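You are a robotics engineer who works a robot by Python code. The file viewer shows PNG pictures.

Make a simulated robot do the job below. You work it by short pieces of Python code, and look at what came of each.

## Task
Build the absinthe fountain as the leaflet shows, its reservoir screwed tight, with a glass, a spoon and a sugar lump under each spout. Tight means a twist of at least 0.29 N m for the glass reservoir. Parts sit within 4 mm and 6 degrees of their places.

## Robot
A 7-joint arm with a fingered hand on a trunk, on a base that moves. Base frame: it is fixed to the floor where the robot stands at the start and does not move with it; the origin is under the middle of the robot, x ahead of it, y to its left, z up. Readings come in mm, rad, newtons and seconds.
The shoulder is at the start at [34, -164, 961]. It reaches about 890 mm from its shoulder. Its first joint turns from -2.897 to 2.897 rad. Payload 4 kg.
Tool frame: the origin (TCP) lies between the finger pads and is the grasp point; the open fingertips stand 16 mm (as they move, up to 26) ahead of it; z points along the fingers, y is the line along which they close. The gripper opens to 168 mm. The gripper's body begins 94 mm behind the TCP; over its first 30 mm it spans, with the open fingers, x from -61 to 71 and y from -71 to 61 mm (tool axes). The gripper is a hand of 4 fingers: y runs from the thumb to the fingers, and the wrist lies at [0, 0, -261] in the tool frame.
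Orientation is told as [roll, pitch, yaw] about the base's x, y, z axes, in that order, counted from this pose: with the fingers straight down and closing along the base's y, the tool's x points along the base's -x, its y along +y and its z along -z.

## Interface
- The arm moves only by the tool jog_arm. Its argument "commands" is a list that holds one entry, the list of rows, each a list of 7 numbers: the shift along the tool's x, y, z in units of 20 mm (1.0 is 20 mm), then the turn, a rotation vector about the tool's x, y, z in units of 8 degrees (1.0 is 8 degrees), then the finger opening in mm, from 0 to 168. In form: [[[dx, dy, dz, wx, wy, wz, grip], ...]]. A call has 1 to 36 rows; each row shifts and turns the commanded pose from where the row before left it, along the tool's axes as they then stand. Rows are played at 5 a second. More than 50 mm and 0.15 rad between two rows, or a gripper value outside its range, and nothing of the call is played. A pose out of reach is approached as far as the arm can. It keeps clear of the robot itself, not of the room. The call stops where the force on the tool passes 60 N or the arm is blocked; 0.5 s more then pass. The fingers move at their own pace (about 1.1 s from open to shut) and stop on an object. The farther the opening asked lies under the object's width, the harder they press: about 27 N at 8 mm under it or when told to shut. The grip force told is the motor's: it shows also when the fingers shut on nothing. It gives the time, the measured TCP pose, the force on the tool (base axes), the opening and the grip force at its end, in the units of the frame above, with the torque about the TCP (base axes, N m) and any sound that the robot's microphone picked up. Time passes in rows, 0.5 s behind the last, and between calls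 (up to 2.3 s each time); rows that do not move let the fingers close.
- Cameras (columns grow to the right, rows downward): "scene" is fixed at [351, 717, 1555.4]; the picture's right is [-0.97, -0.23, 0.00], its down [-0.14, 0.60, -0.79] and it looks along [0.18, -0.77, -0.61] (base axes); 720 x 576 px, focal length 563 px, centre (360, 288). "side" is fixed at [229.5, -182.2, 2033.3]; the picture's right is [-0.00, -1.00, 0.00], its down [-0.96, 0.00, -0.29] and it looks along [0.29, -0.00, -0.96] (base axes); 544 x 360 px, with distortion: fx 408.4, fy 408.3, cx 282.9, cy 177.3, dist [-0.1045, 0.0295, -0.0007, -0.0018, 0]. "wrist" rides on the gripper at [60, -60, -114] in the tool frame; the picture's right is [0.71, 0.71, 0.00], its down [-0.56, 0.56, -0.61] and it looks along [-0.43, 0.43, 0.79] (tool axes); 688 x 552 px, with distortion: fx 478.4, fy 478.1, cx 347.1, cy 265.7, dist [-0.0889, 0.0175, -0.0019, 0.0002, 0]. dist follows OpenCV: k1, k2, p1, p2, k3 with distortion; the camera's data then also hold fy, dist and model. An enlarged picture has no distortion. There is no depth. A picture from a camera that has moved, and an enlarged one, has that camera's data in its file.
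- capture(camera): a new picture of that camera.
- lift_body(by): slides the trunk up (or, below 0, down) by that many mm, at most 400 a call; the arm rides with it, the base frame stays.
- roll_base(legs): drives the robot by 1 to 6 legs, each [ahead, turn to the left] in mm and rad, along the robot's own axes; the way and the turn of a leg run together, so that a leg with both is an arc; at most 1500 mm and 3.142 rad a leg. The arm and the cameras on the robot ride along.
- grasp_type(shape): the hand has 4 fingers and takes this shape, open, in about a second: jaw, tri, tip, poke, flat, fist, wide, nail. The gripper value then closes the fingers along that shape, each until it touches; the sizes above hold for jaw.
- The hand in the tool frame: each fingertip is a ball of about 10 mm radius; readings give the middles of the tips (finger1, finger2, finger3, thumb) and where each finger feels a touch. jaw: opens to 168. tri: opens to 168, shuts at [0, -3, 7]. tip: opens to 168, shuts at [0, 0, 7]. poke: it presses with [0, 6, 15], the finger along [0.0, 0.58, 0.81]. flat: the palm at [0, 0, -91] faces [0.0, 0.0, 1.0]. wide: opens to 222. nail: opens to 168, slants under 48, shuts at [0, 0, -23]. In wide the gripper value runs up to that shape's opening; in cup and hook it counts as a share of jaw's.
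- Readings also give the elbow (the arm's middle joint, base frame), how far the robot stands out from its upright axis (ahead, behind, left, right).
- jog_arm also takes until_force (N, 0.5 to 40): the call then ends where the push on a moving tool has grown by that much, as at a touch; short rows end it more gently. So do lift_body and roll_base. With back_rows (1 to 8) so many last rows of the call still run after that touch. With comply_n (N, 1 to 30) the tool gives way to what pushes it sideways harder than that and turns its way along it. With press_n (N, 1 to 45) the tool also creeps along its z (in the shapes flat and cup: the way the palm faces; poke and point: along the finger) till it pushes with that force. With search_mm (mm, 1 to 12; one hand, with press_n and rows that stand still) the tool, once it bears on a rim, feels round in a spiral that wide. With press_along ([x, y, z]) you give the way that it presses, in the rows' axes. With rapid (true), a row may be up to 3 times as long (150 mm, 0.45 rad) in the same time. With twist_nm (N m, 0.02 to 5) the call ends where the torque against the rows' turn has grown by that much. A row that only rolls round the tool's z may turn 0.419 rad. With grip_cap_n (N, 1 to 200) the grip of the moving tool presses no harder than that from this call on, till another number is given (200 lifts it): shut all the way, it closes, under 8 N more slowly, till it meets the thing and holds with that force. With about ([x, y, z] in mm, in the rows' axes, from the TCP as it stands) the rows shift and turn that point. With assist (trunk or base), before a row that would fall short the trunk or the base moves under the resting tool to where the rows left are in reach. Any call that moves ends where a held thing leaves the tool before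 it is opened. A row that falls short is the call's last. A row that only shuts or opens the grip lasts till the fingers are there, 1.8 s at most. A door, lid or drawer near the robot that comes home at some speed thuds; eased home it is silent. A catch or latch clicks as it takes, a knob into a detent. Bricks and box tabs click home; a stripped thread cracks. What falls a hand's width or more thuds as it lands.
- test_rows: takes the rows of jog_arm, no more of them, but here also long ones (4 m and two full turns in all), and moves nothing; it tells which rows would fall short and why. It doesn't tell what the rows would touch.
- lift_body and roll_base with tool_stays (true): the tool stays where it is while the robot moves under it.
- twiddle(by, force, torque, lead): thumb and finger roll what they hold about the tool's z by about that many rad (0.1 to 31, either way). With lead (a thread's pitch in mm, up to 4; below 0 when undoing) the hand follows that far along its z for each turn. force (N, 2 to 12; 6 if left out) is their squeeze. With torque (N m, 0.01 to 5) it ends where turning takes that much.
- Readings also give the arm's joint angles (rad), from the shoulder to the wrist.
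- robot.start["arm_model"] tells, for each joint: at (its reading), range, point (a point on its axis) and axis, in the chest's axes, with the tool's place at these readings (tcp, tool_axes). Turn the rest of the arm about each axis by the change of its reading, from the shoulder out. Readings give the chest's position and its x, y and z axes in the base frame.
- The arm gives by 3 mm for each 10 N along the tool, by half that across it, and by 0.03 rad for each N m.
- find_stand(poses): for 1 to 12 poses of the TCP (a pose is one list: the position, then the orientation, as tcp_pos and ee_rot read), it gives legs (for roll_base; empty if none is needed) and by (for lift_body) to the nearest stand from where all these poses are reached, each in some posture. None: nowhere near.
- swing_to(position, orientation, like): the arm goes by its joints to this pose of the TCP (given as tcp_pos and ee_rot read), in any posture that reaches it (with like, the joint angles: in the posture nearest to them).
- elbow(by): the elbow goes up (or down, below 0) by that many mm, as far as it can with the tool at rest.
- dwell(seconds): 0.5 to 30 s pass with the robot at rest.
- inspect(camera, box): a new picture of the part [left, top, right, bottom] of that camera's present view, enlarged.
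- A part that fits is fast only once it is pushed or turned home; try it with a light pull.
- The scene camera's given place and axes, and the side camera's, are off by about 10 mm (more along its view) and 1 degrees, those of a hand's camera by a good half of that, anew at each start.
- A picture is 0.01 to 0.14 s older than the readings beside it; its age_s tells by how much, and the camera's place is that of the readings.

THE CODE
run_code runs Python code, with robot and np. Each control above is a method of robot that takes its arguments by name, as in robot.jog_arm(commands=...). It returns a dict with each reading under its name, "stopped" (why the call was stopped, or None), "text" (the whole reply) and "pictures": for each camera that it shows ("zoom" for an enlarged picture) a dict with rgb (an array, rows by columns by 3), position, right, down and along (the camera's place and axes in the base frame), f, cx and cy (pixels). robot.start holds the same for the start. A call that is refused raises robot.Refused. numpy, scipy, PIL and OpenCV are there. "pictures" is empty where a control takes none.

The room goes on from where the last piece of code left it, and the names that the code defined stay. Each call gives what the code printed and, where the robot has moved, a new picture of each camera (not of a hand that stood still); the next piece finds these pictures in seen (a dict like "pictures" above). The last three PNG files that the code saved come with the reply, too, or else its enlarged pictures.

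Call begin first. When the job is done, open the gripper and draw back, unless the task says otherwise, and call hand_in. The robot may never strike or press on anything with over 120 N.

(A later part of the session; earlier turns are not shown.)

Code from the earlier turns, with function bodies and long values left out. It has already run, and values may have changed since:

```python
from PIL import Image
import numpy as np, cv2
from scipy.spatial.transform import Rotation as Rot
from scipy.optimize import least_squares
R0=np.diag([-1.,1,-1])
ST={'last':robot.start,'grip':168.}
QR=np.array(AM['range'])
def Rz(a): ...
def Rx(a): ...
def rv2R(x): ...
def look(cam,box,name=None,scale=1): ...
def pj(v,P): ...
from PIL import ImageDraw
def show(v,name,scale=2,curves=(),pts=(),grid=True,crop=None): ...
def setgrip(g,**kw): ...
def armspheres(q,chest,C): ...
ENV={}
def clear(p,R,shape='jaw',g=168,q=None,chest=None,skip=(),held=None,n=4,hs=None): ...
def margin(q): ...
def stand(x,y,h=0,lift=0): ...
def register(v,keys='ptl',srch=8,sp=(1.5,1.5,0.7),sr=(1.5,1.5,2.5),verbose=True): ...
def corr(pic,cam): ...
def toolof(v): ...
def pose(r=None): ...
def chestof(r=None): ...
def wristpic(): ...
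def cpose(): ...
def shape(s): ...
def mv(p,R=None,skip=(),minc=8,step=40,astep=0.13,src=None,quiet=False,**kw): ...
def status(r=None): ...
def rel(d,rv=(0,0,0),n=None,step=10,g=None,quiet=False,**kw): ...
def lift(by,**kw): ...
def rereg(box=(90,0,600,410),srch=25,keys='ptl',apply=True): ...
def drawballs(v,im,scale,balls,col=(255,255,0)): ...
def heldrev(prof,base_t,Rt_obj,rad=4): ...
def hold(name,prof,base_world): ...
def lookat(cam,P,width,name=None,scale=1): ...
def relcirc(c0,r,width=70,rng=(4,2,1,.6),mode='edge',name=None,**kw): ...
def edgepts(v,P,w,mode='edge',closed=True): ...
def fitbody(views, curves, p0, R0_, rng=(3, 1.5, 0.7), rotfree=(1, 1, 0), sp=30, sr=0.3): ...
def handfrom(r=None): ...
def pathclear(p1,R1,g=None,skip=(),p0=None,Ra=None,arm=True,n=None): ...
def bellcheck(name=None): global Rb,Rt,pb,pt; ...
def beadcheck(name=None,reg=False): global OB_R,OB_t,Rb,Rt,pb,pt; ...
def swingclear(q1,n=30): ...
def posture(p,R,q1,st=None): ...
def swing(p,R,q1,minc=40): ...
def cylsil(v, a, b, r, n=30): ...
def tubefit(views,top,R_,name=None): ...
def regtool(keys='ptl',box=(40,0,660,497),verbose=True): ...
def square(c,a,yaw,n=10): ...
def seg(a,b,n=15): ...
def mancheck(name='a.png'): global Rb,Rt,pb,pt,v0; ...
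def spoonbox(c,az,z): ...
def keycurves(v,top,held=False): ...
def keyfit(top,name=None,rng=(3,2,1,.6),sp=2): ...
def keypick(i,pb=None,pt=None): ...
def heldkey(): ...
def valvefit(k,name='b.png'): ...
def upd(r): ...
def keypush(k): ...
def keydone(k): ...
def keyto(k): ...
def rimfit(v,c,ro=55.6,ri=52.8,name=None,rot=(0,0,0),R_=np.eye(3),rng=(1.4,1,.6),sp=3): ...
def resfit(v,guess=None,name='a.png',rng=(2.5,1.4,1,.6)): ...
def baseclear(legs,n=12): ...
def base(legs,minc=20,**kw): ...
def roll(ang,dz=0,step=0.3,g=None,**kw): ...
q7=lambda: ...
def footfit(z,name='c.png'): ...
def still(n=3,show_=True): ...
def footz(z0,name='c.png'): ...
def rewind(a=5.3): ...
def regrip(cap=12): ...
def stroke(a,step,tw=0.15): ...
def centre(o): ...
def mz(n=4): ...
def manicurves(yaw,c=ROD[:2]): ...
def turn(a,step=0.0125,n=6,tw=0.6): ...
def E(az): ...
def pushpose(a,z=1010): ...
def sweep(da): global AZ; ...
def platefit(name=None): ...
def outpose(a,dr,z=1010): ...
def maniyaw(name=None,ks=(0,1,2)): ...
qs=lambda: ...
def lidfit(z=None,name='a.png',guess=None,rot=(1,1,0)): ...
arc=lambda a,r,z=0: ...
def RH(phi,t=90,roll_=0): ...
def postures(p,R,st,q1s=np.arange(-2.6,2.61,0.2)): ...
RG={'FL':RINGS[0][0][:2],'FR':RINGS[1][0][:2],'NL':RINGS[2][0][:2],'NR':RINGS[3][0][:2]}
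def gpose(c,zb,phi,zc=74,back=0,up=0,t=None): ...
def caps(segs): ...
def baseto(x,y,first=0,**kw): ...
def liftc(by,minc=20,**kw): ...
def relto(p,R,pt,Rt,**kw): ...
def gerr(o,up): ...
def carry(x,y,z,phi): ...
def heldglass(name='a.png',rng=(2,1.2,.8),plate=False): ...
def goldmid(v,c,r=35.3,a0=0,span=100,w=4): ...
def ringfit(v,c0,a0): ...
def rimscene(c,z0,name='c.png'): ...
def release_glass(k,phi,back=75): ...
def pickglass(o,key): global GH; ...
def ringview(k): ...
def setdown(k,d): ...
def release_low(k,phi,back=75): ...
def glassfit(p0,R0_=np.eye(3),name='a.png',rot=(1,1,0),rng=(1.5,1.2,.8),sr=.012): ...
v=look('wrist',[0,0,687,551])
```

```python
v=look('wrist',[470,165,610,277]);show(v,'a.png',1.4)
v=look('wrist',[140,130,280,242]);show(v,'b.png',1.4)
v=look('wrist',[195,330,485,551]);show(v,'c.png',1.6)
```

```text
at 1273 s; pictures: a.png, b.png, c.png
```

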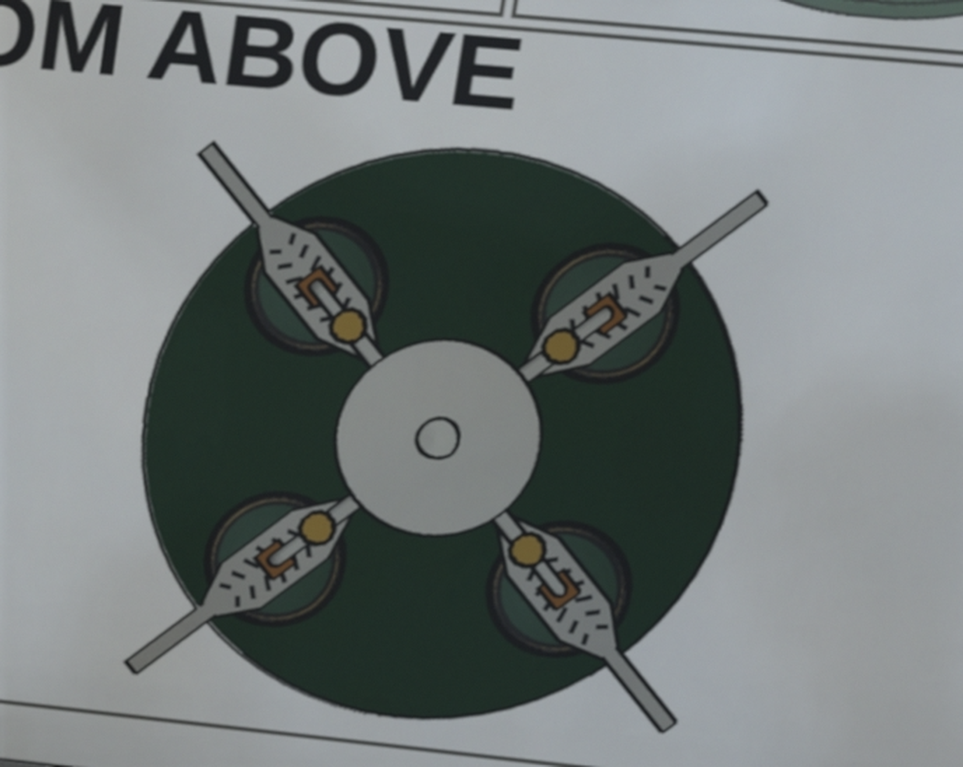

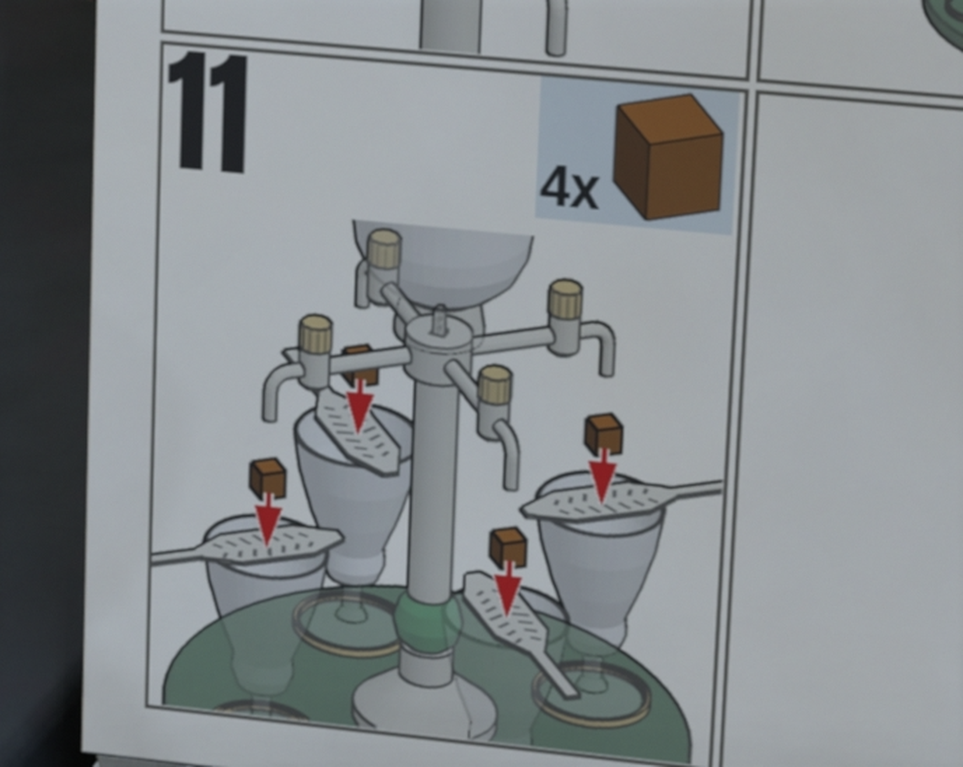

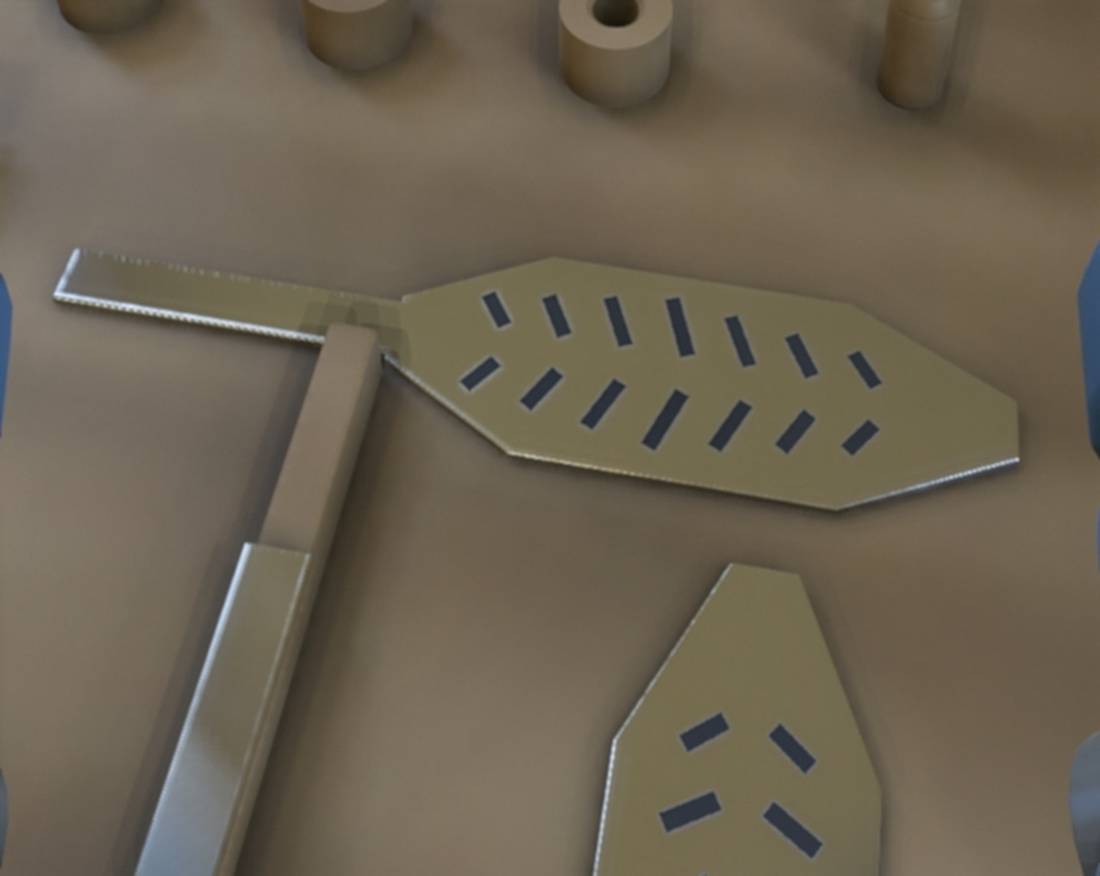

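```python
def RV(c): return Rz(c-225)@R0
AZ={'FL':46.22,'NL':136.22,'NR':226.22,'FR':-43.78}
SG=86.
SP={'A':(np.array([612.3,97.2]),90.8),'B':(np.array([534,82.]),181),'C':(np.array([462,147.5]),1),'D':(np.array([534,235.]),0.6)}
def sp_pose(c,az,z,cam=0): return np.array([c[0],c[1],z+7])+E(az)*SG,RV(az+cam)
def bestc(p,R,st,g=30,skip=()):
    o=postures(p,R,st);res=[]
    for q in o:
        A,l=armspheres(q,*st);c=min((float((f(A[:,:3])-A[:,3]).min()),k) for k,f in ENV.items())
        res.append((min(margin(q).min()*200,c[0]),round(margin(q).min(),2),round(c[0]),c[1],q))
    return max(res,key=lambda a:a[0]) if res else None
print(QR.T)
for st_ in [(100,-30,0,0),(150,-30,0,50),(100,-30,0,100),(150,-200,0,50),(150,-300,0,50)]:
    st=stand(*st_);print('stand',st_)
    for nm,(c,az,z) in {'D':(*SP['D'],786),'C':(*SP['C'],786),'FL':(RG['FL'],AZ['FL'],909),'FR':(RG['FR'],AZ['FR'],909)}.items():
        for cam in (0,):
            b=bestc(*sp_pose(c,az,z,cam),st)
            print('  ',nm,cam,None if b is None else (b[1:4],b[4]))
for k in AZ:
    for cam in (0,90,-90): print(k,cam,clear(*sp_pose(RG[k],AZ[k],909,cam),g=45,n=3))
```

```text
[[-2.86 -2.36 -1.47  0.03 -1.47 -2.01 -3.  ]
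 [ 2.86  2.36  2.06  2.57  1.47  2.01  3.  ]]
stand (100, -30, 0, 0)
   D 0 ((np.float64(0.45), 171, 'coupe0'), array([-1.8 ,  1.59,  0.99,  1.07, -0.  ,  1.08,  2.55]))
   C 0 ((np.float64(0.63), 181, 'manifold'), array([-1.6 ,  1.57,  0.58,  1.82, -0.  ,  0.74,  2.37]))
   FL 0 ((np.float64(0.56), 80, 'lid'), array([-1.2 ,  1.49,  0.9 ,  0.79, -0.  ,  1.45,  1.26]))
   FR 0 ((np.float64(0.12), 2, 'lid'), array([ 1.2 , -0.96,  0.89,  0.8 , -0.  ,  1.44,  2.88]))
stand (150, -30, 0, 50)
   D 0 ((np.float64(0.43), 171, 'coupe0'), array([-1.8 ,  1.57,  0.9 ,  1.43, -0.  ,  0.81,  2.57]))
   C 0 ((np.float64(0.6), 181, 'manifold'), array([-1.8 ,  1.75,  0.67,  1.9 , -0.  ,  0.57,  2.38]))
   FL 0 ((np.float64(0.84), 83, 'lid'), array([-1.2 ,  1.52,  0.69,  1.33, -0.  ,  1.12,  1.23]))
   FR 0 ((np.float64(0.26), 26, 'lid'), array([ 0.8 , -0.42,  0.53,  1.6 , -0.  ,  1.01,  2.74]))
stand (100, -30, 0, 100)
   D 0 ((np.float64(0.45), 171, 'coupe0'), array([-1.8 ,  1.59,  1.22,  1.  , -0.  ,  0.92,  2.55]))
   C 0 ((np.float64(0.63), 181, 'manifold'), array([-1.6 ,  1.57,  0.86,  1.77, -0.  ,  0.51,  2.37]))
   FL 0 ((np.float64(0.84), 81, 'lid'), array([-1.2 ,  1.49,  0.99,  0.98, -0.  ,  1.17,  1.26]))
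   FR 0 ((np.float64(0.29), 30, 'lid'), array([ 0.6 , -0.19,  0.75,  1.42, -0.  ,  0.97,  2.72]))
stand (150, -200, 0, 50)
   D 0 ((np.float64(0.15), 46, 'res'), array([ 0.2 , -1.29,  1.21,  0.83, -0.  ,  1.1 , -2.85]))
   C 0 ((np.float64(0.21), 176, 'manifold'), array([-2.  ,  1.55,  0.88,  1.48, -0.  ,  0.79,  2.79]))
   FL 0 ((np.float64(0.92), 53, 'lid'), array([-1.  ,  0.91,  0.5 ,  1.65, -0.  ,  0.99,  1.64]))
   FR 0 ((np.float64(0.26), 38, 'lid'), array([-0.2 ,  0.58,  0.36,  1.87, -0.  ,  0.91,  2.74]))
stand (150, -300, 0, 50)
   D 0 ((np.float64(0.14), 47, 'vkey1'), array([-0.4 , -0.67,  1.26,  0.73, -0.  ,  1.15, -2.87]))
   C 0 ((np.float64(0.18), 55, 'lid'), array([-0.4 , -0.72,  0.8 ,  1.64, -0.  ,  0.71, -2.82]))
   FL 0 ((np.float64(0.94), 29, 'lid'), array([-0.8 ,  0.41,  0.51,  1.63, -0.  ,  1.  ,  1.94]))
   FR 0 ((np.float64(0.19), 33, 'lid'), array([-0.8 ,  1.11,  0.5 ,  1.66, -0.  ,  0.99,  2.81]))
FL 0 [(15.9, 'gFL', 'f3t'), (24.2, 'manifold', 'palm'), (48.4, 'vkey0', 'palm')]
FL 90 [(15.9, 'gFL', 'tht'), (24.2, 'manifold', 'palm'), (48.4, 'vkey0', 'palm')]
FL -90 [(15.9, 'gFL', 'f2t'), (24.2, 'manifold', 'palm'), (48.4, 'vkey0', 'palm')]
NL 0 [(15.9, 'gNL', 'f2t'), (24.3, 'manifold', 'palm'), (49.9, 'vkey1', 'palm')]
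NL 90 [(15.9, 'gNL', 'f3t'), (24.3, 'manifold', 'palm'), (49.9, 'vkey1', 'palm')]
NL -90 [(15.9, 'gNL', 'f1t'), (24.3, 'manifold', 'palm'), (49.9, 'vkey1', 'palm')]
NR 0 [(15.9, 'gNR', 'f2t'), (24.2, 'manifold', 'palm'), (48.8, 'vkey2', 'palm')]
NR 90 [(15.9, 'gNR', 'tht'), (24.2, 'manifold', 'palm'), (48.8, 'vkey2', 'palm')]
NR -90 [(15.9, 'gNR', 'f2t'), (24.2, 'manifold', 'palm'), (48.8, 'vkey2', 'palm')]
FR 0 [(15.9, 'gFR', 'f3t'), (24.3, 'manifold', 'palm'), (47.7, 'vkey3', 'palm')]
FR 90 [(15.9, 'gFR', 'tht'), (24.3, 'manifold', 'palm'), (47.7, 'vkey3', 'palm')]
FR -90 [(15.9, 'gFR', 'f2t'), (24.3, 'manifold', 'palm'), (47.7, 'vkey3', 'palm')]
at 1273 s; pictures: none, as the robot has not moved
```

```python
mv([380,90,960],RH(15,65),quiet=True)
liftc(400);liftc(60)
status()
p,R=pose()
mv([250,80,1150],RV(10),quiet=False)
```

```text
liftclear (114.0, 'gNL', 'f2t')
lift [-503.0, 87.0] None
liftclear (235.5, 'lid', 'f2t')
lift [-563.0, 27.0] None
t 1280.8 p [ 380.19   93.66 1419.4 ] z [ 0.87  0.24 -0.42] F [0.1, 0.6, -0.3] M [-0.01, -0.01, -0.01] w 167.6 gf 0.0 q [-1.33  0.94 -0.1   1.08  0.23  1.02  2.21] 
t 1284.6 p [ 249.7    79.91 1149.6 ] z [ 0.  0. -1.] F [0.9, -0.3, -0.4] M [0.01, 0.01, 0.01] w 167.6 gf 0.0 q [-1.88  1.59  0.49  0.78 -0.    1.87  2.48] 
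   clr [(223.9, 'manifold', 'f1t', 1.0), (228.5, 'lid', 'f1t', 0.72)]
at 1285 s; pictures: scene, wrist, side
```

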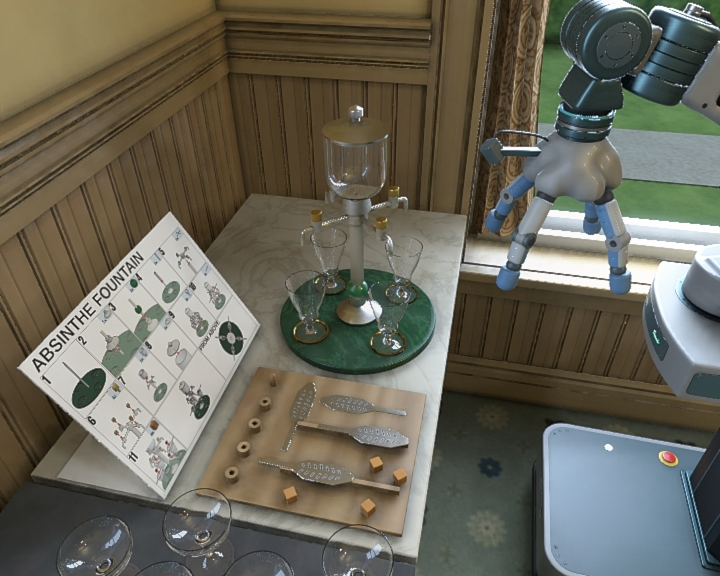

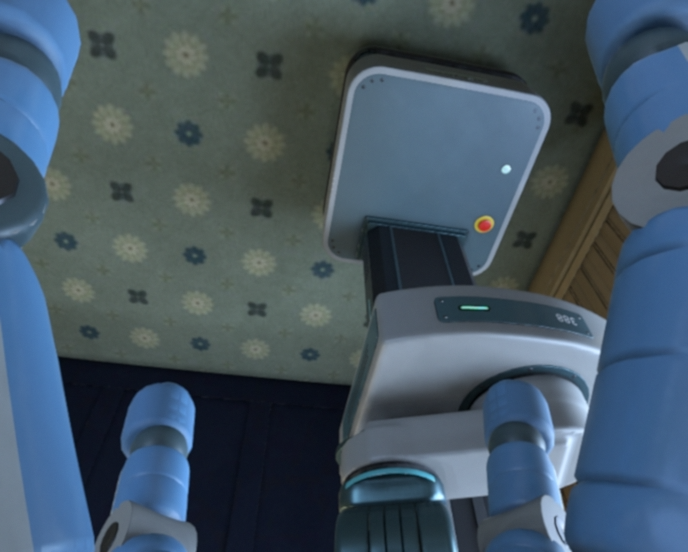

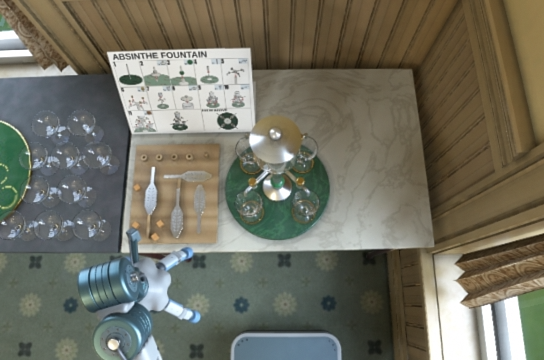

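```python
mv([230,30,1040],RV(5))
print(baseclear([[0,0.9],[215,0],[0,-0.9],[175,0]]))
baseto(-20,-35)
status();print(chestof()[0])
```

```text
t 1285.8 p [ 230.56   29.89 1040.7 ] z [ 0.  0. -1.] F [0.4, -0.8, -1.0] M [0.04, -0.01, -0.01] w 167.6 gf 0.1 q [-2.13  1.93  0.41  1.28 -0.01  1.44  2.48] 
   clr [(186.1, 'manifold', 'f1t', 1.0), (193.2, 'gNL', 'f1t', 1.0)]
([(163.3, 'coupe1', 'tht'), (176.9, 'table', 'link1'), (179.0, 'coupe0', 'tht')], array([ 148.55,  -31.69, 1077.34]), np.float64(-0.024655439491163025))
[[0, np.float64(0.866924365609468)], [np.float64(216.4797051560194), 0], [0, np.float64(-0.8664940470118212)]]
baseclear ([(163.0, 'coupe1', 'tht'), (198.6, 'coupe5', 'tht'), (209.3, 'manifold', 'f1t')], array([ -20.  ,  -35.  , 1077.27]), np.float64(1.8480104455403031e-09))
base [-20.2, -35.6, -0.014] None [506.0, 261.0, 316.0, 267.0]
t 1292.0 p [ 374.97  190.75 1040.2 ] z [ 0.  0. -1.] F [0.5, -0.2, 0.5] M [-0.02, 0.0, -0.02] w 167.6 gf 0.0 q [-2.13  1.92  0.41  1.28 -0.01  1.44  2.48] 
[ -18.27  -33.51 1076.7 ]
at 1292 s; pictures: scene, wrist, side
```

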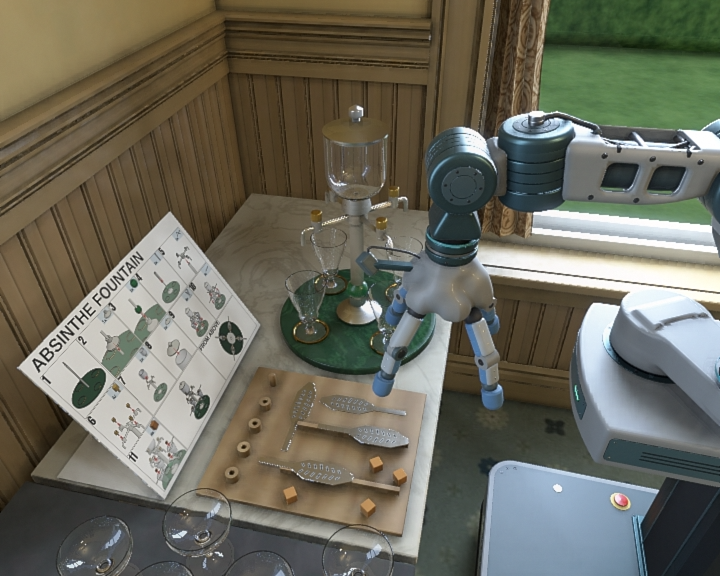

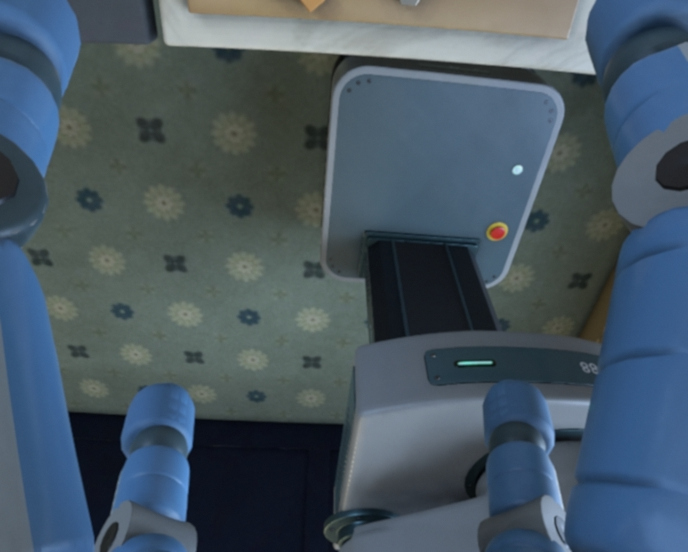

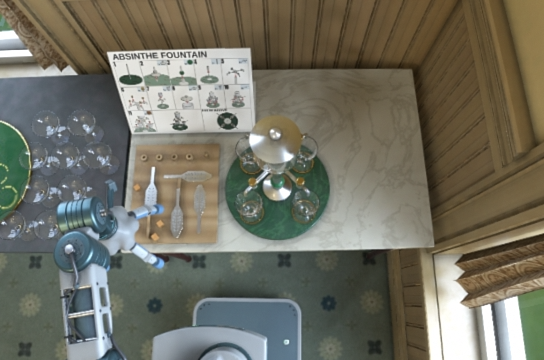

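```python
base([[0,0.012],[160,0]]);print(chestof()[0])
mv(*sp_pose(*SP['D'],786+110))
```

```text
baseclear ([(175.1, 'coupe1', 'tht'), (180.4, 'coupe0', 'tht'), (181.4, 'table', 'link1')], array([ 141.73,  -32.84, 1076.72]), np.float64(0.23892070855101943))
base [142.2, -34.9, 0.003] None [506.0, 256.0, 316.0, 267.0]
[ 142.23  -33.62 1077.1 ]
t 1295.4 p [619.22 235.54 903.5 ] z [ 0.  0. -1.] F [-1.1, -0.8, 0.8] M [0.01, 0.0, 0.01] w 167.6 gf 0.0 q [-1.96  1.72  0.8   1.14  0.    1.19  2.58] 
   clr [(44.4, 'coupe0', 'tht', 1.0), (93.6, 'keyposts', 'f1t', 1.0)]
at 1295 s; pictures: scene, wrist, side
```

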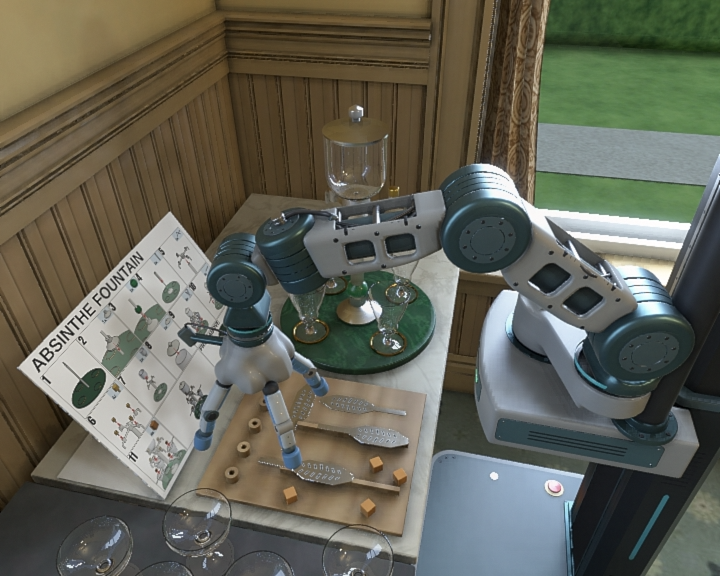

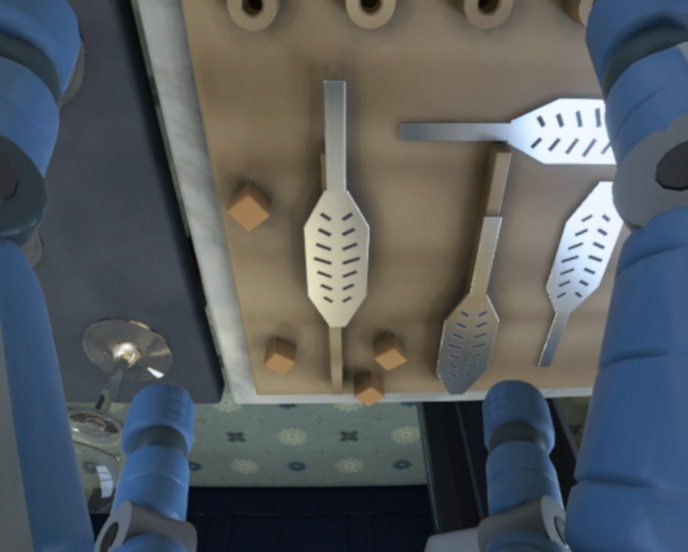

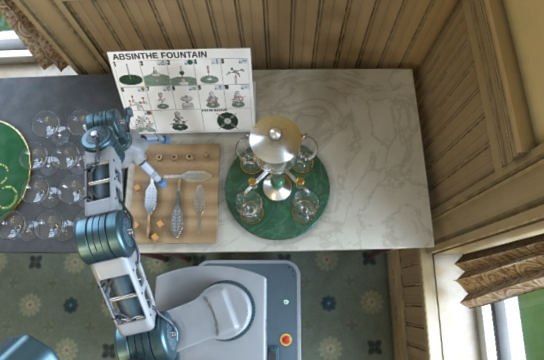

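```python
vD=look('wrist',[170,70,500,335]);show(vD,'a.png',1.5)
def rectify(v,c,az,z,L=(-60,115),W=(-30,30),s=6,name=None,grid=True):
    xs=np.arange(L[0],L[1],1/s);ys=np.arange(W[1],W[0],-1/s);X,Y=np.meshgrid(xs,ys)
    P=np.array([c[0],c[1],z])+X[...,None]*E(az)+Y[...,None]*E(az+90)
    uv=pj(v,P.reshape(-1,3)).reshape(*X.shape,2).astype(np.float32)
    im=Image.fromarray(cv2.remap(np.asarray(v['pic']['rgb']).astype(np.uint8),uv[...,0],uv[...,1],cv2.INTER_CUBIC))
    if grid:
        d=ImageDraw.Draw(im)
        for x in range(int(np.ceil(L[0]/10))*10,L[1],10):
            for y in range(int(np.ceil(W[0]/10))*10,W[1]+1,10):
                u,w=(x-L[0])*s,(W[1]-y)*s;d.ellipse([u-1,w-1,u+1,w+1],fill=(255,0,0) if x and y else (0,255,0))
    if name: im.save(name)
    return im
rectify(vD,*SP['D'],786.5,name='b.png')
```

```text
at 1295 s; pictures: a.png, b.png
```

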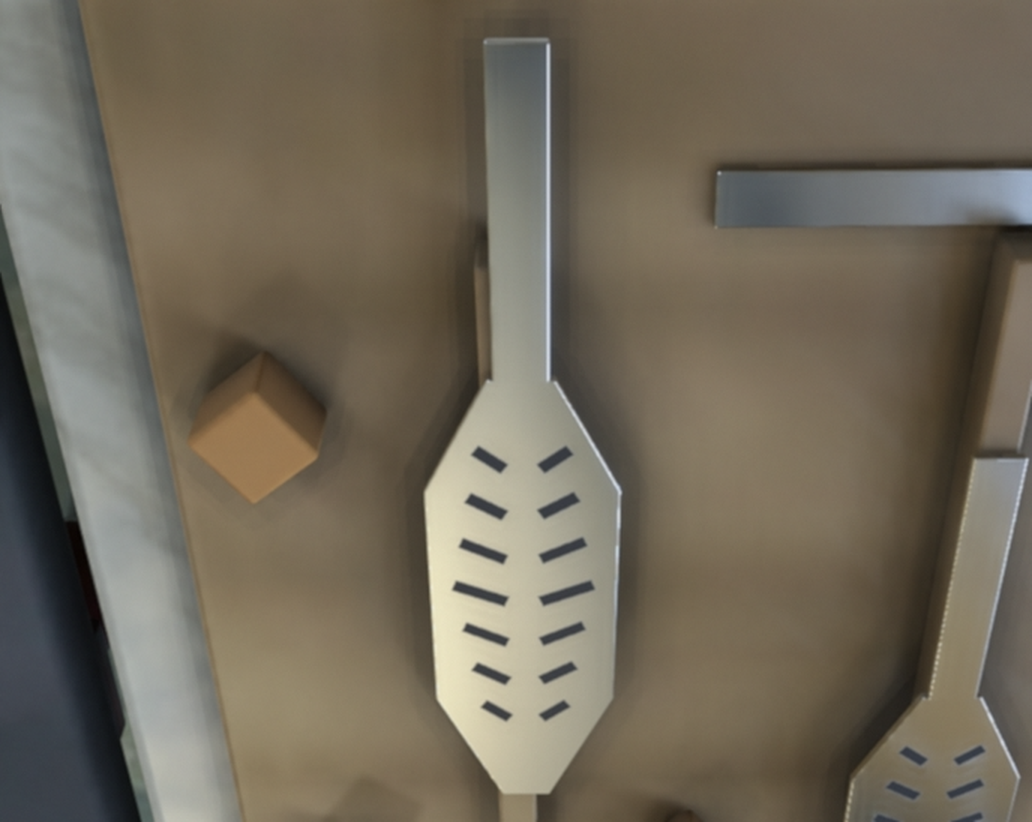

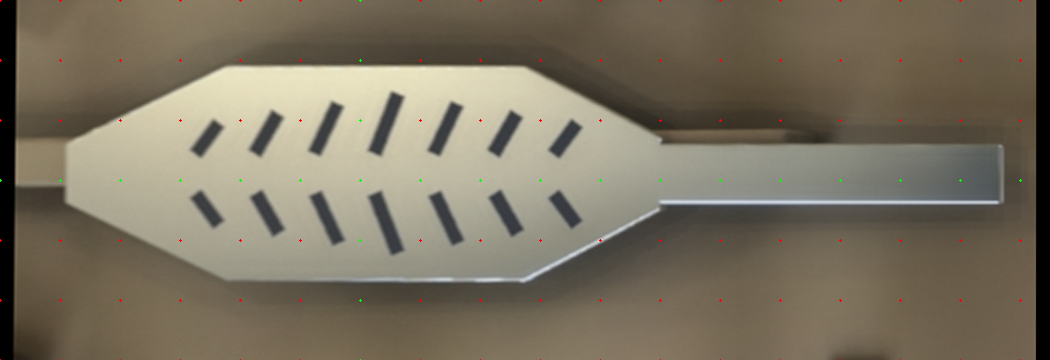

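```python
from scipy import ndimage as ndi
def rect_arr(v,p,R,L=(-45,45),W=(-20,20),s=5):
    xs=np.arange(L[0],L[1],1/s);ys=np.arange(W[0],W[1],1/s);X,Y=np.meshgrid(xs,ys)
    P=p+X[...,None]*R[:,0]+Y[...,None]*R[:,1]
    uv=pj(v,P.reshape(-1,3)).reshape(*X.shape,2).astype(np.float32)
    g=np.asarray(v['pic']['rgb']).astype(np.float32)
    return cv2.remap(g,uv[...,0],uv[...,1],cv2.INTER_CUBIC,borderValue=(255,255,255)),X,Y
p0=np.array([534,235,786.5])+E(.6)*2.7+E(90.6)*1.05;Rs=Rz(.6)
I,X,Y=rect_arr(vD,p0,Rs);g=I.mean(2);bg=ndi.grey_closing(g,size=(25,25));m=(g<bg*0.66)&(abs(Y)<15)&(abs(X)<37)
lab,n=ndi.label(m);SL=[]
for i in range(1,n+1):
    k=lab==i
    if k.sum()>100:
        P=np.c_[X[k],Y[k]];w,V=np.linalg.eigh(np.cov(P.T));d=V[:,1]*np.sign(V[0,1])
        SL.append([*P.mean(0),np.degrees(np.arctan2(d[1],d[0])),np.sqrt(12*w[1]),np.sqrt(12*w[0])])
SL=np.array(sorted(SL,key=lambda a:(a[1]>0,a[0])));print(SL)
```

```text
[[-28.25  -5.85 -53.18   6.3    2.11]
 [-18.22  -6.51 -59.92   7.55   2.23]
 [ -8.28  -7.32 -64.5    9.03   2.09]
 [  1.59  -8.16 -68.48  10.52   2.24]
 [ 11.6   -7.3  -64.63   8.97   2.11]
 [ 21.56  -6.5  -60.07   7.56   2.28]
 [ 31.44  -5.87 -53.42   6.32   2.17]
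 [-28.26   5.92  53.     6.34   2.19]
 [-18.38   6.77  60.15   7.58   2.29]
 [ -8.43   7.62  64.63   9.07   2.16]
 [  1.6    8.42  68.73  10.61   2.34]
 [ 11.47   7.59  64.46   9.07   2.19]
 [ 21.41   6.74  60.19   7.6    2.34]
 [ 31.44   5.89  52.87   6.37   2.24]]
at 1295 s; pictures: none, as the robot has not moved
```

```python
SLOT=np.array([[10*i+1.7,s*y,0] for s in(-1,1) for i,y in zip(range(-3,4),(5.92,6.68,7.5,8.33,7.5,6.68,5.92))])
SLA=np.radians([s*a for s in(-1,1) for a in(53,60,64.5,68.6,64.5,60,53)]);SLL=np.array([6.35,7.6,9.07,10.6,9.07,7.6,6.35]*2)
OUT=np.array([[-52,-5],[-25,-18],[25,-18],[48,-6],[48,-5],[105,-5],[105,5],[48,5],[48,6],[25,18],[-25,18],[-52,5],[-52,-5]],float)
OUTP=np.concatenate([seg([*OUT[i],0],[*OUT[i+1],0],max(2,int(np.linalg.norm(OUT[i+1]-OUT[i])/2))) for i in range(len(OUT)-1)])
def slotmask(X,Y):
    m=np.zeros(X.shape,np.float32)
    for c,a,L in zip(SLOT,SLA,SLL):
        u=(X-c[0])*np.cos(a)+(Y-c[1])*np.sin(a);w=-(X-c[0])*np.sin(a)+(Y-c[1])*np.cos(a);m[(abs(u)<L/2)&(abs(w)<1.1)]=1
    return m
def darkness(I,s):
    g=np.log(I.mean(2)+10);k=int(4.5*s)|1;return np.clip(ndi.grey_closing(g,size=(k,k))-g,0,0.7).astype(np.float32)
def slotcoarse(v,p,R,rng=10,yaws=(0,)):
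    bestm=None;s=3
    for yw in yaws:
        Rr=R@Rz(yw);I,X,Y=rect_arr(v,p,Rr,(-36-rng,40+rng),(-15-rng,15+rng),s);d=darkness(I,s);k=int(rng*s)
        T=ndi.gaussian_filter(slotmask(X,Y)[k:-k,k:-k],1.5);c=cv2.matchTemplate(d,T,cv2.TM_CCOEFF_NORMED);j,i=np.unravel_index(c.argmax(),c.shape)
        if bestm is None or c.max()>bestm[0]: bestm=(c.max(),p+Rr@np.array([(i-k)/s,(j-k)/s,0]),Rr)
    return bestm
def slotobs(v,p,R):
    s=6;I,X,Y=rect_arr(v,p,R,(-40,44),(-17,17),s);d=darkness(I,s);o=[]
    for i,(c,a,L) in enumerate(zip(SLOT,SLA,SLL)):
        u=(X-c[0])*np.cos(a)+(Y-c[1])*np.sin(a);w=-(X-c[0])*np.sin(a)+(Y-c[1])*np.cos(a);k=(abs(u)<L/2+2)&(abs(w)<3.2)
        t=np.percentile(d[k],92)
        if t<0.09: continue
        m=k&(d>t*0.5);lab,n=ndi.label(m)
        if not n: continue
        m=lab==np.argmax(np.bincount(lab[m]));A=m.sum()/s/s
        if not 0.7<A/(L*2.2)<1.45: continue
        P=p+R@np.array([X[m].mean(),Y[m].mean(),0]);o.append((i,pj(v,P[None])[0]))
    return o
def spoonfit(views,p0,R0_,sp=(30,30,1.0),sr=(.003,.003,1),rng=8,yaws=(0,),name='a.png',edges=False,quiet=False):
    if isinstance(views,dict): views=[views]
    p0=np.array(p0,float);sc,p,R=slotcoarse(views[0],p0,R0_,rng,yaws) if rng else (1,p0,R0_)
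    x=np.r_[p-p0,Rot.from_matrix(R@R0_.T).as_rotvec()*100]
    T=lambda x,P:p0+x[:3]+P@(rv2R(x[3:]/100)@R0_).T
    for it in range(3):
        p,R=p0+x[:3],rv2R(x[3:]/100)@R0_
        ob=[(v,slotobs(v,p,R),v['pic']['f']/np.linalg.norm(p-v['p'])) for v in views];ob=[o for o in ob if o[1]]
        eo=[(v,C)+edgepts(v,T(x,C),0.8,'edge',False) for v in views for C in (edges or [])] if it else []
        f=lambda x:np.concatenate([((pj(v,T(x,SLOT[[i for i,_ in o]]))-np.array([u for _,u in o]))/k).ravel()/0.1 for v,o,k in ob]+[(((pj(v,T(x,P))-uu)*nn).sum(1)/k)[o]/0.3 for v,P,o,uu,nn,k in eo]+[x[:3]/np.array(sp),x[3:]/100/np.array(sr)])
        o_=least_squares(f,x,loss='cauchy',f_scale=3 if it==0 else 1.5);x=o_.x
    p,R=p0+x[:3],rv2R(x[3:]/100)@R0_
    if name: show(views[0],name,1.4,[T(x,OUTP),T(x,SLOT)])
    if not quiet: print('spoon',p,'az %.2f'%azof(R),'pitch %.1f roll %.1f mrad'%(R[2,0]*1000,R[2,1]*1000),'ncc %.2f'%sc,'n',[len(o[1]) for o in ob],'e %.3f'%(np.median(abs(o_.fun[:-6]))*.1))
    return p,R
def azof(R): return np.degrees(np.arctan2(R[1,0],R[0,0]))
pD,RD=spoonfit(vD,[536,236,786],Rz(.6),sp=(30,30,5))
print(toolof(vD)[0],pose()[0])
```

```text
spoon [535.64 236.19 785.24] az 0.59 pitch -0.5 roll 1.3 mrad ncc 0.96 n [14] e 0.041
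[618.26 235.73 904.58] [619.22 235.54 903.5 ]
at 1295 s; pictures: a.png
```

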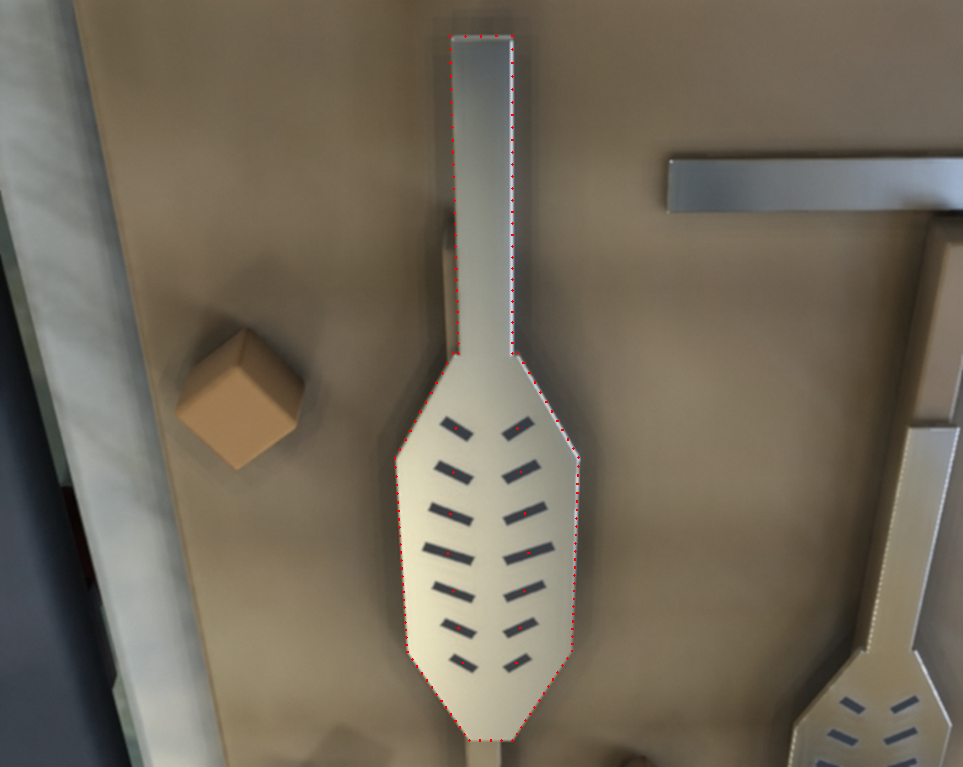

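```python
TH=2.0
def sp_grasp(p,R,sg=88,cam=0,dy=0,up=0):
    az=azof(R);return p+E(az)*sg+E(az+90)*dy+[0,0,7-TH/2+up],RV(az+cam)
def spoonview(p,R,name='a.png',width=200,**kw):
    v=lookat('wrist',p+R[:,0]*25,width);pt,Rt=toolof(v);o=spoonfit(v,p,R,name=name,**kw);return (*o,pt,Rt,v)
ENV['spD']=spoonbox(pD,azof(RD),pD[2]+1)
setgrip(44)
mv(*sp_grasp(pD,RD,up=25),step=20);still(2)
o=spoonview(pD,RD,sp=(30,30,5));print(sp_grasp(o[0],o[1],up=25)[0]-o[2],Rot.from_matrix(sp_grasp(o[0],o[1])[1]@o[3].T).as_rotvec()*1000,ST['last']['fingertips'])
```

```text
t 1299.5 p [623.82 237.05 817.  ] z [-0. -0. -1.] F [0.3, -0.7, 0.5] M [0.0, -0.02, 0.02] w 44.8 gf 0.0 q [-1.94  1.71  0.95  1.18 -0.    1.02  2.58] 
   clr [(18.2, 'spD', 'f3t', 1.0), (18.5, 'keyposts', 'f1t', 1.0)]
t 1300.0 p [623.72 237.05 816.7 ] z [-0. -0. -1.] F [-0.06, -0.2, 0.02] M [0.02, -0.01, -0.02] w 44.8 gf 0.0 q [-1.94  1.71  0.95  1.18 -0.    1.02  2.58] 
spoon [535.55 235.88 785.22] az 0.57 pitch -0.6 roll 2.3 mrad ncc 0.97 n [14] e 0.028
[ 1.44 -0.76 -0.71] [ 0.81 -2.77 -2.78] [[30.3, 0.1, 6.6], [-0.2, 30.9, 7.1], [-31.4, 1.0, 7.0], [-0.1, -32.2, 5.6]]
at 1300 s; pictures: scene, wrist, side, a.png
```

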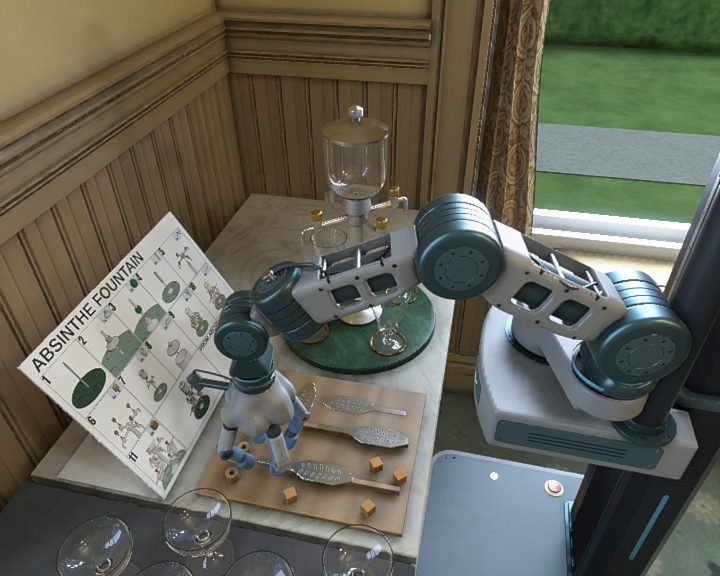

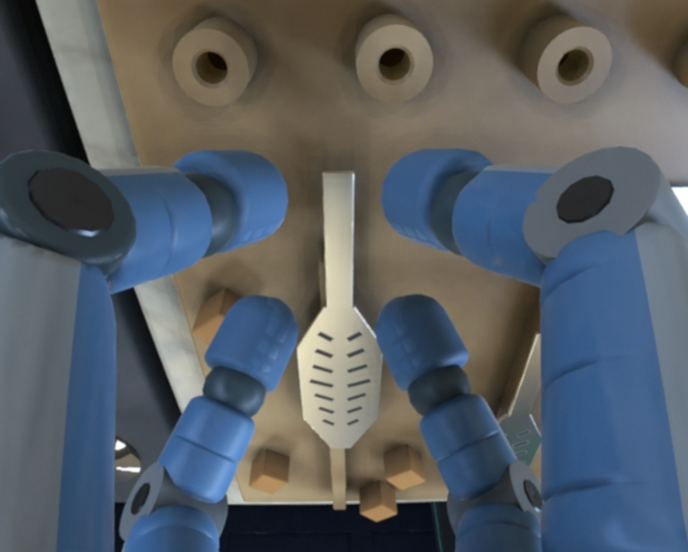

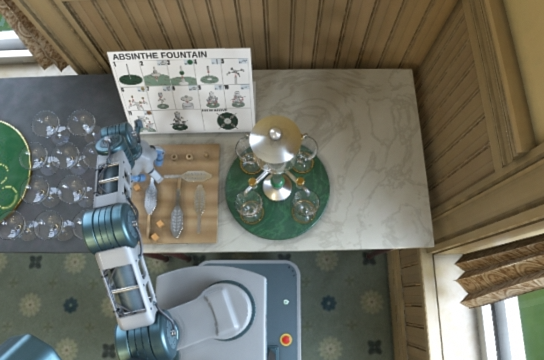

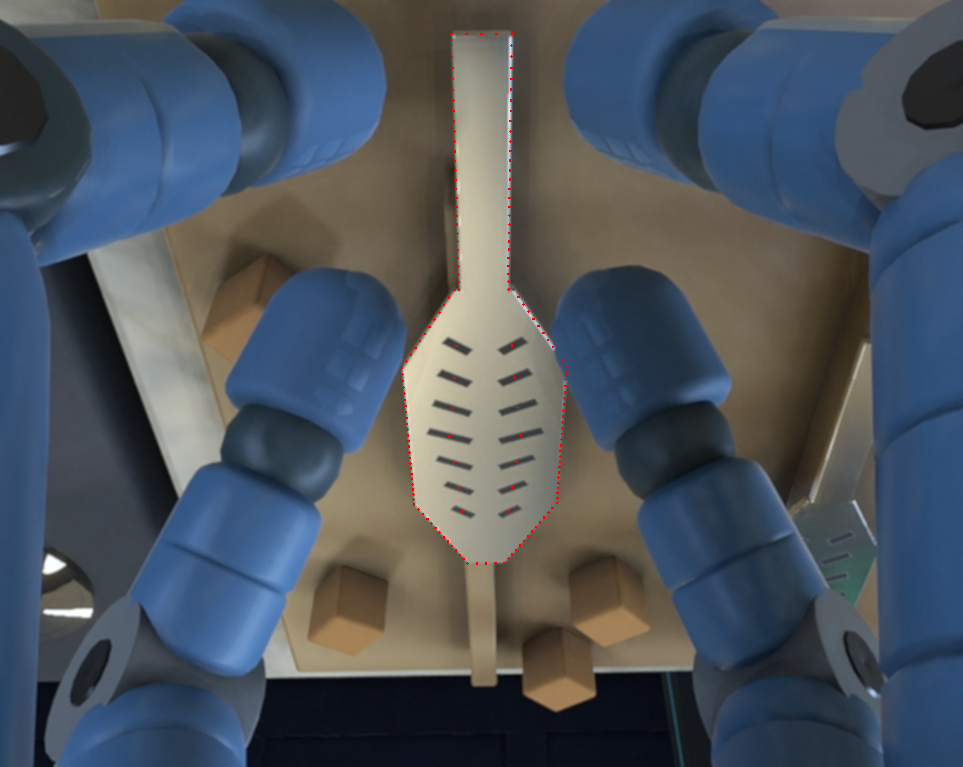

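```python
r=rel([1.4,0,-25.5],step=4,until_force=2.5,quiet=True);still(2)
o=spoonview(o[0],o[1],sp=(30,30,5));print(sp_grasp(o[0],o[1])[0]-o[2],ST['last']['fingertips'])
setgrip(34);still(2)
v=look('wrist',[210,120,470,330]);show(v,'b.png',1.4);print(ST['last']['fingertips'])
```

```text
t 1302.3 p [625.12 236.85 791.8 ] z [-0. -0. -1.] F [0.17, -0.11, -0.21] M [-0.01, 0.0, 0.03] w 44.8 gf 0.0 q [-1.93  1.7   0.99  1.18 -0.    0.98  2.58] 
spoon [536.74 235.94 784.19] az 0.49 pitch 0.0 roll 2.9 mrad ncc 0.96 n [14] e 0.031
[-0.14 -1.08 -0.82] [[30.3, 0.1, 6.6], [-0.2, 30.9, 7.1], [-31.4, 1.0, 7.0], [-0.1, -32.2, 5.6]]
t 1304.0 p [625.12 236.85 791.8 ] z [-0. -0. -1.] F [-0.27, -0.32, 0.47] M [0.03, 0.01, -0.01] w 34.2 gf 0.0 q [-1.93  1.7   0.99  1.18 -0.    0.98  2.58] 
[[25.8, 0.3, 6.1], [-0.4, 26.9, 7.4], [-27.3, 0.8, 6.6], [0.0, -26.7, 5.5]]
at 1304 s; pictures: scene, wrist, side, a.png, b.png
```

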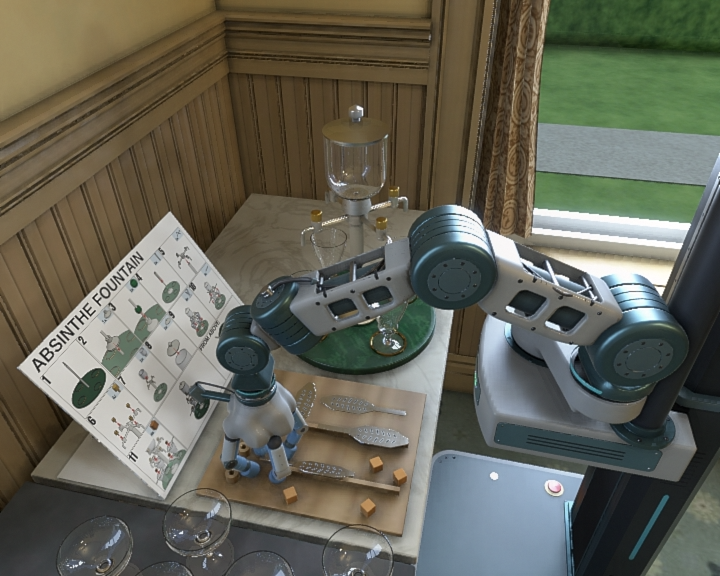

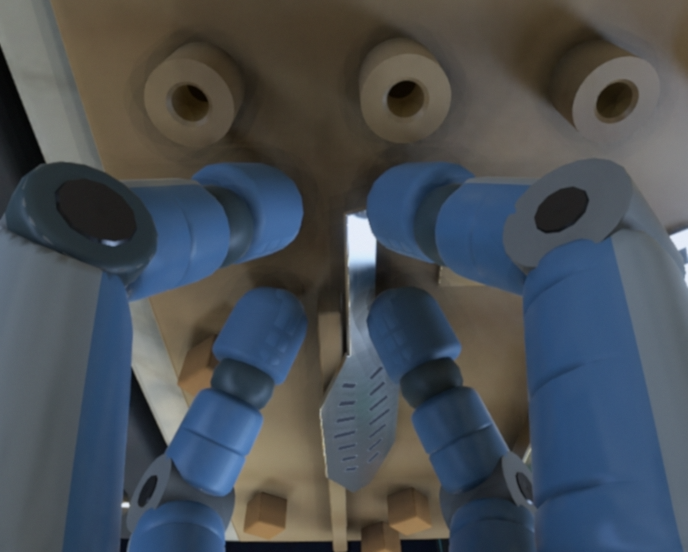

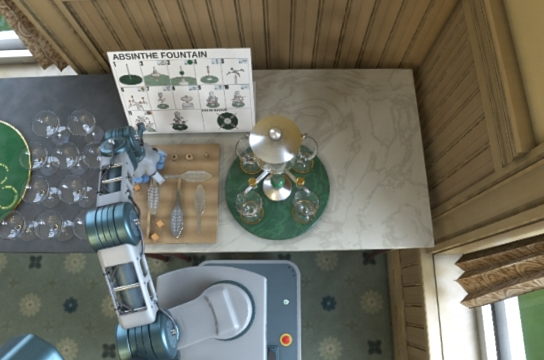

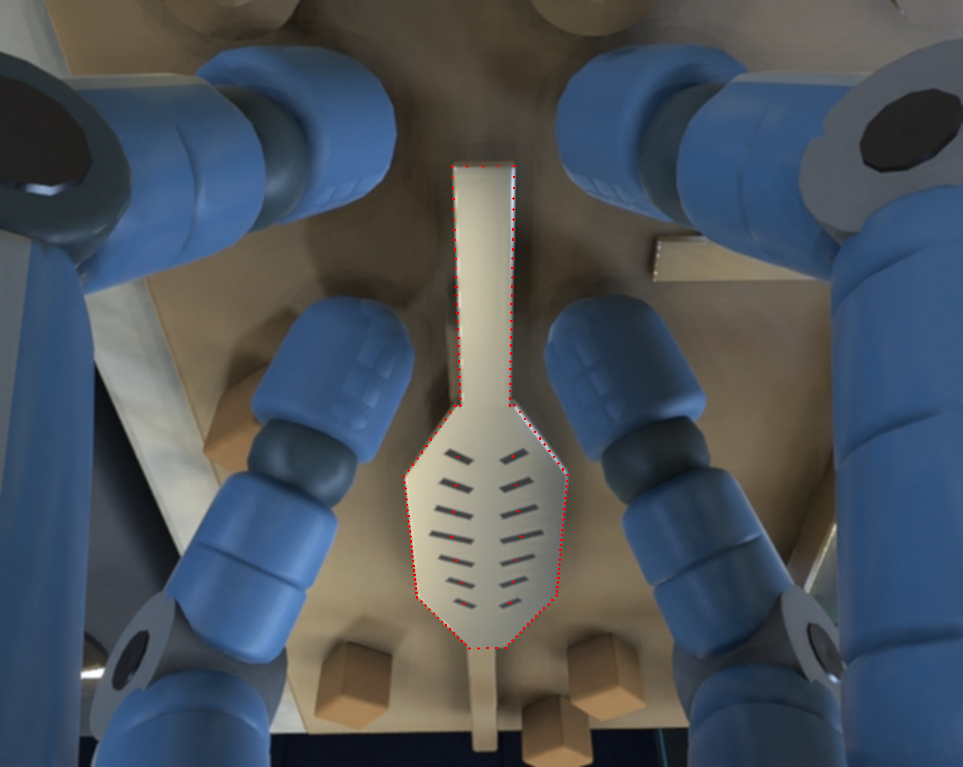

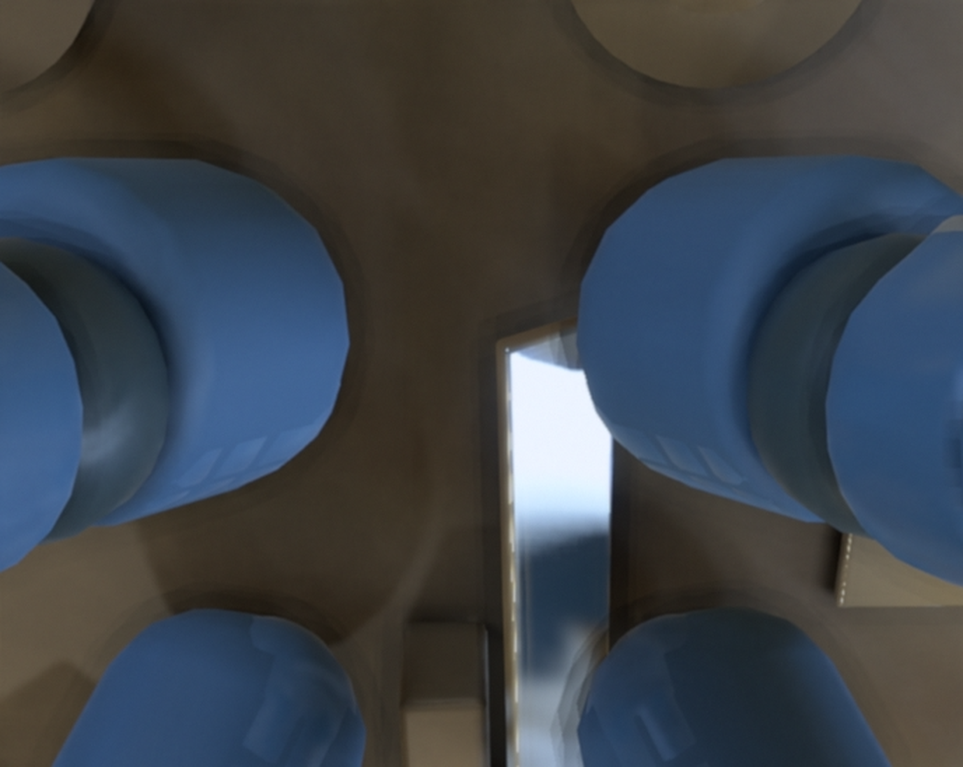

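```python
v=look('wrist',[215,270,495,495]);show(v,'b.png',1.4)
res=[]
for rl in(20,30,40,50):
    Rr=Rz(-1)@Rx(rl);sc,p_,R_=slotcoarse(v,np.array([536.7,230,780.]),Rr,12,(-4,-2,0,2,4));res.append((sc,rl,p_,R_));print(rl,sc,p_,azof(R_))
sc,rl,p_,R_=max(res,key=lambda a:a[0])
v2=look('wrist',[150,185,540,498])
oD=spoonfit([v2],p_,R_,sp=(30,30,10),sr=(.3,.05,1),rng=0)
vs=lookat('scene',[560,235,785],220);show(vs,'c.png',1.4,[oD[0]+OUTP@oD[1].T])
print(ST['last'].get('touch'))
```

```text
20 0.3736046 [524.77 228.48 779.37] 2.759484367211692
30 0.5836781 [534.11 226.79 778.12] 0.7322266677968371
40 0.32855964 [544.45 227.4  777.93] -4.066235100478709
50 0.27097338 [547.64 228.92 778.94] -2.2858816833081392
spoon [538.88 227.07 781.46] az 1.72 pitch 5.4 roll 483.4 mrad ncc 1.00 n [14] e 0.026
None
at 1304 s; pictures: b.png, a.png, c.png
```

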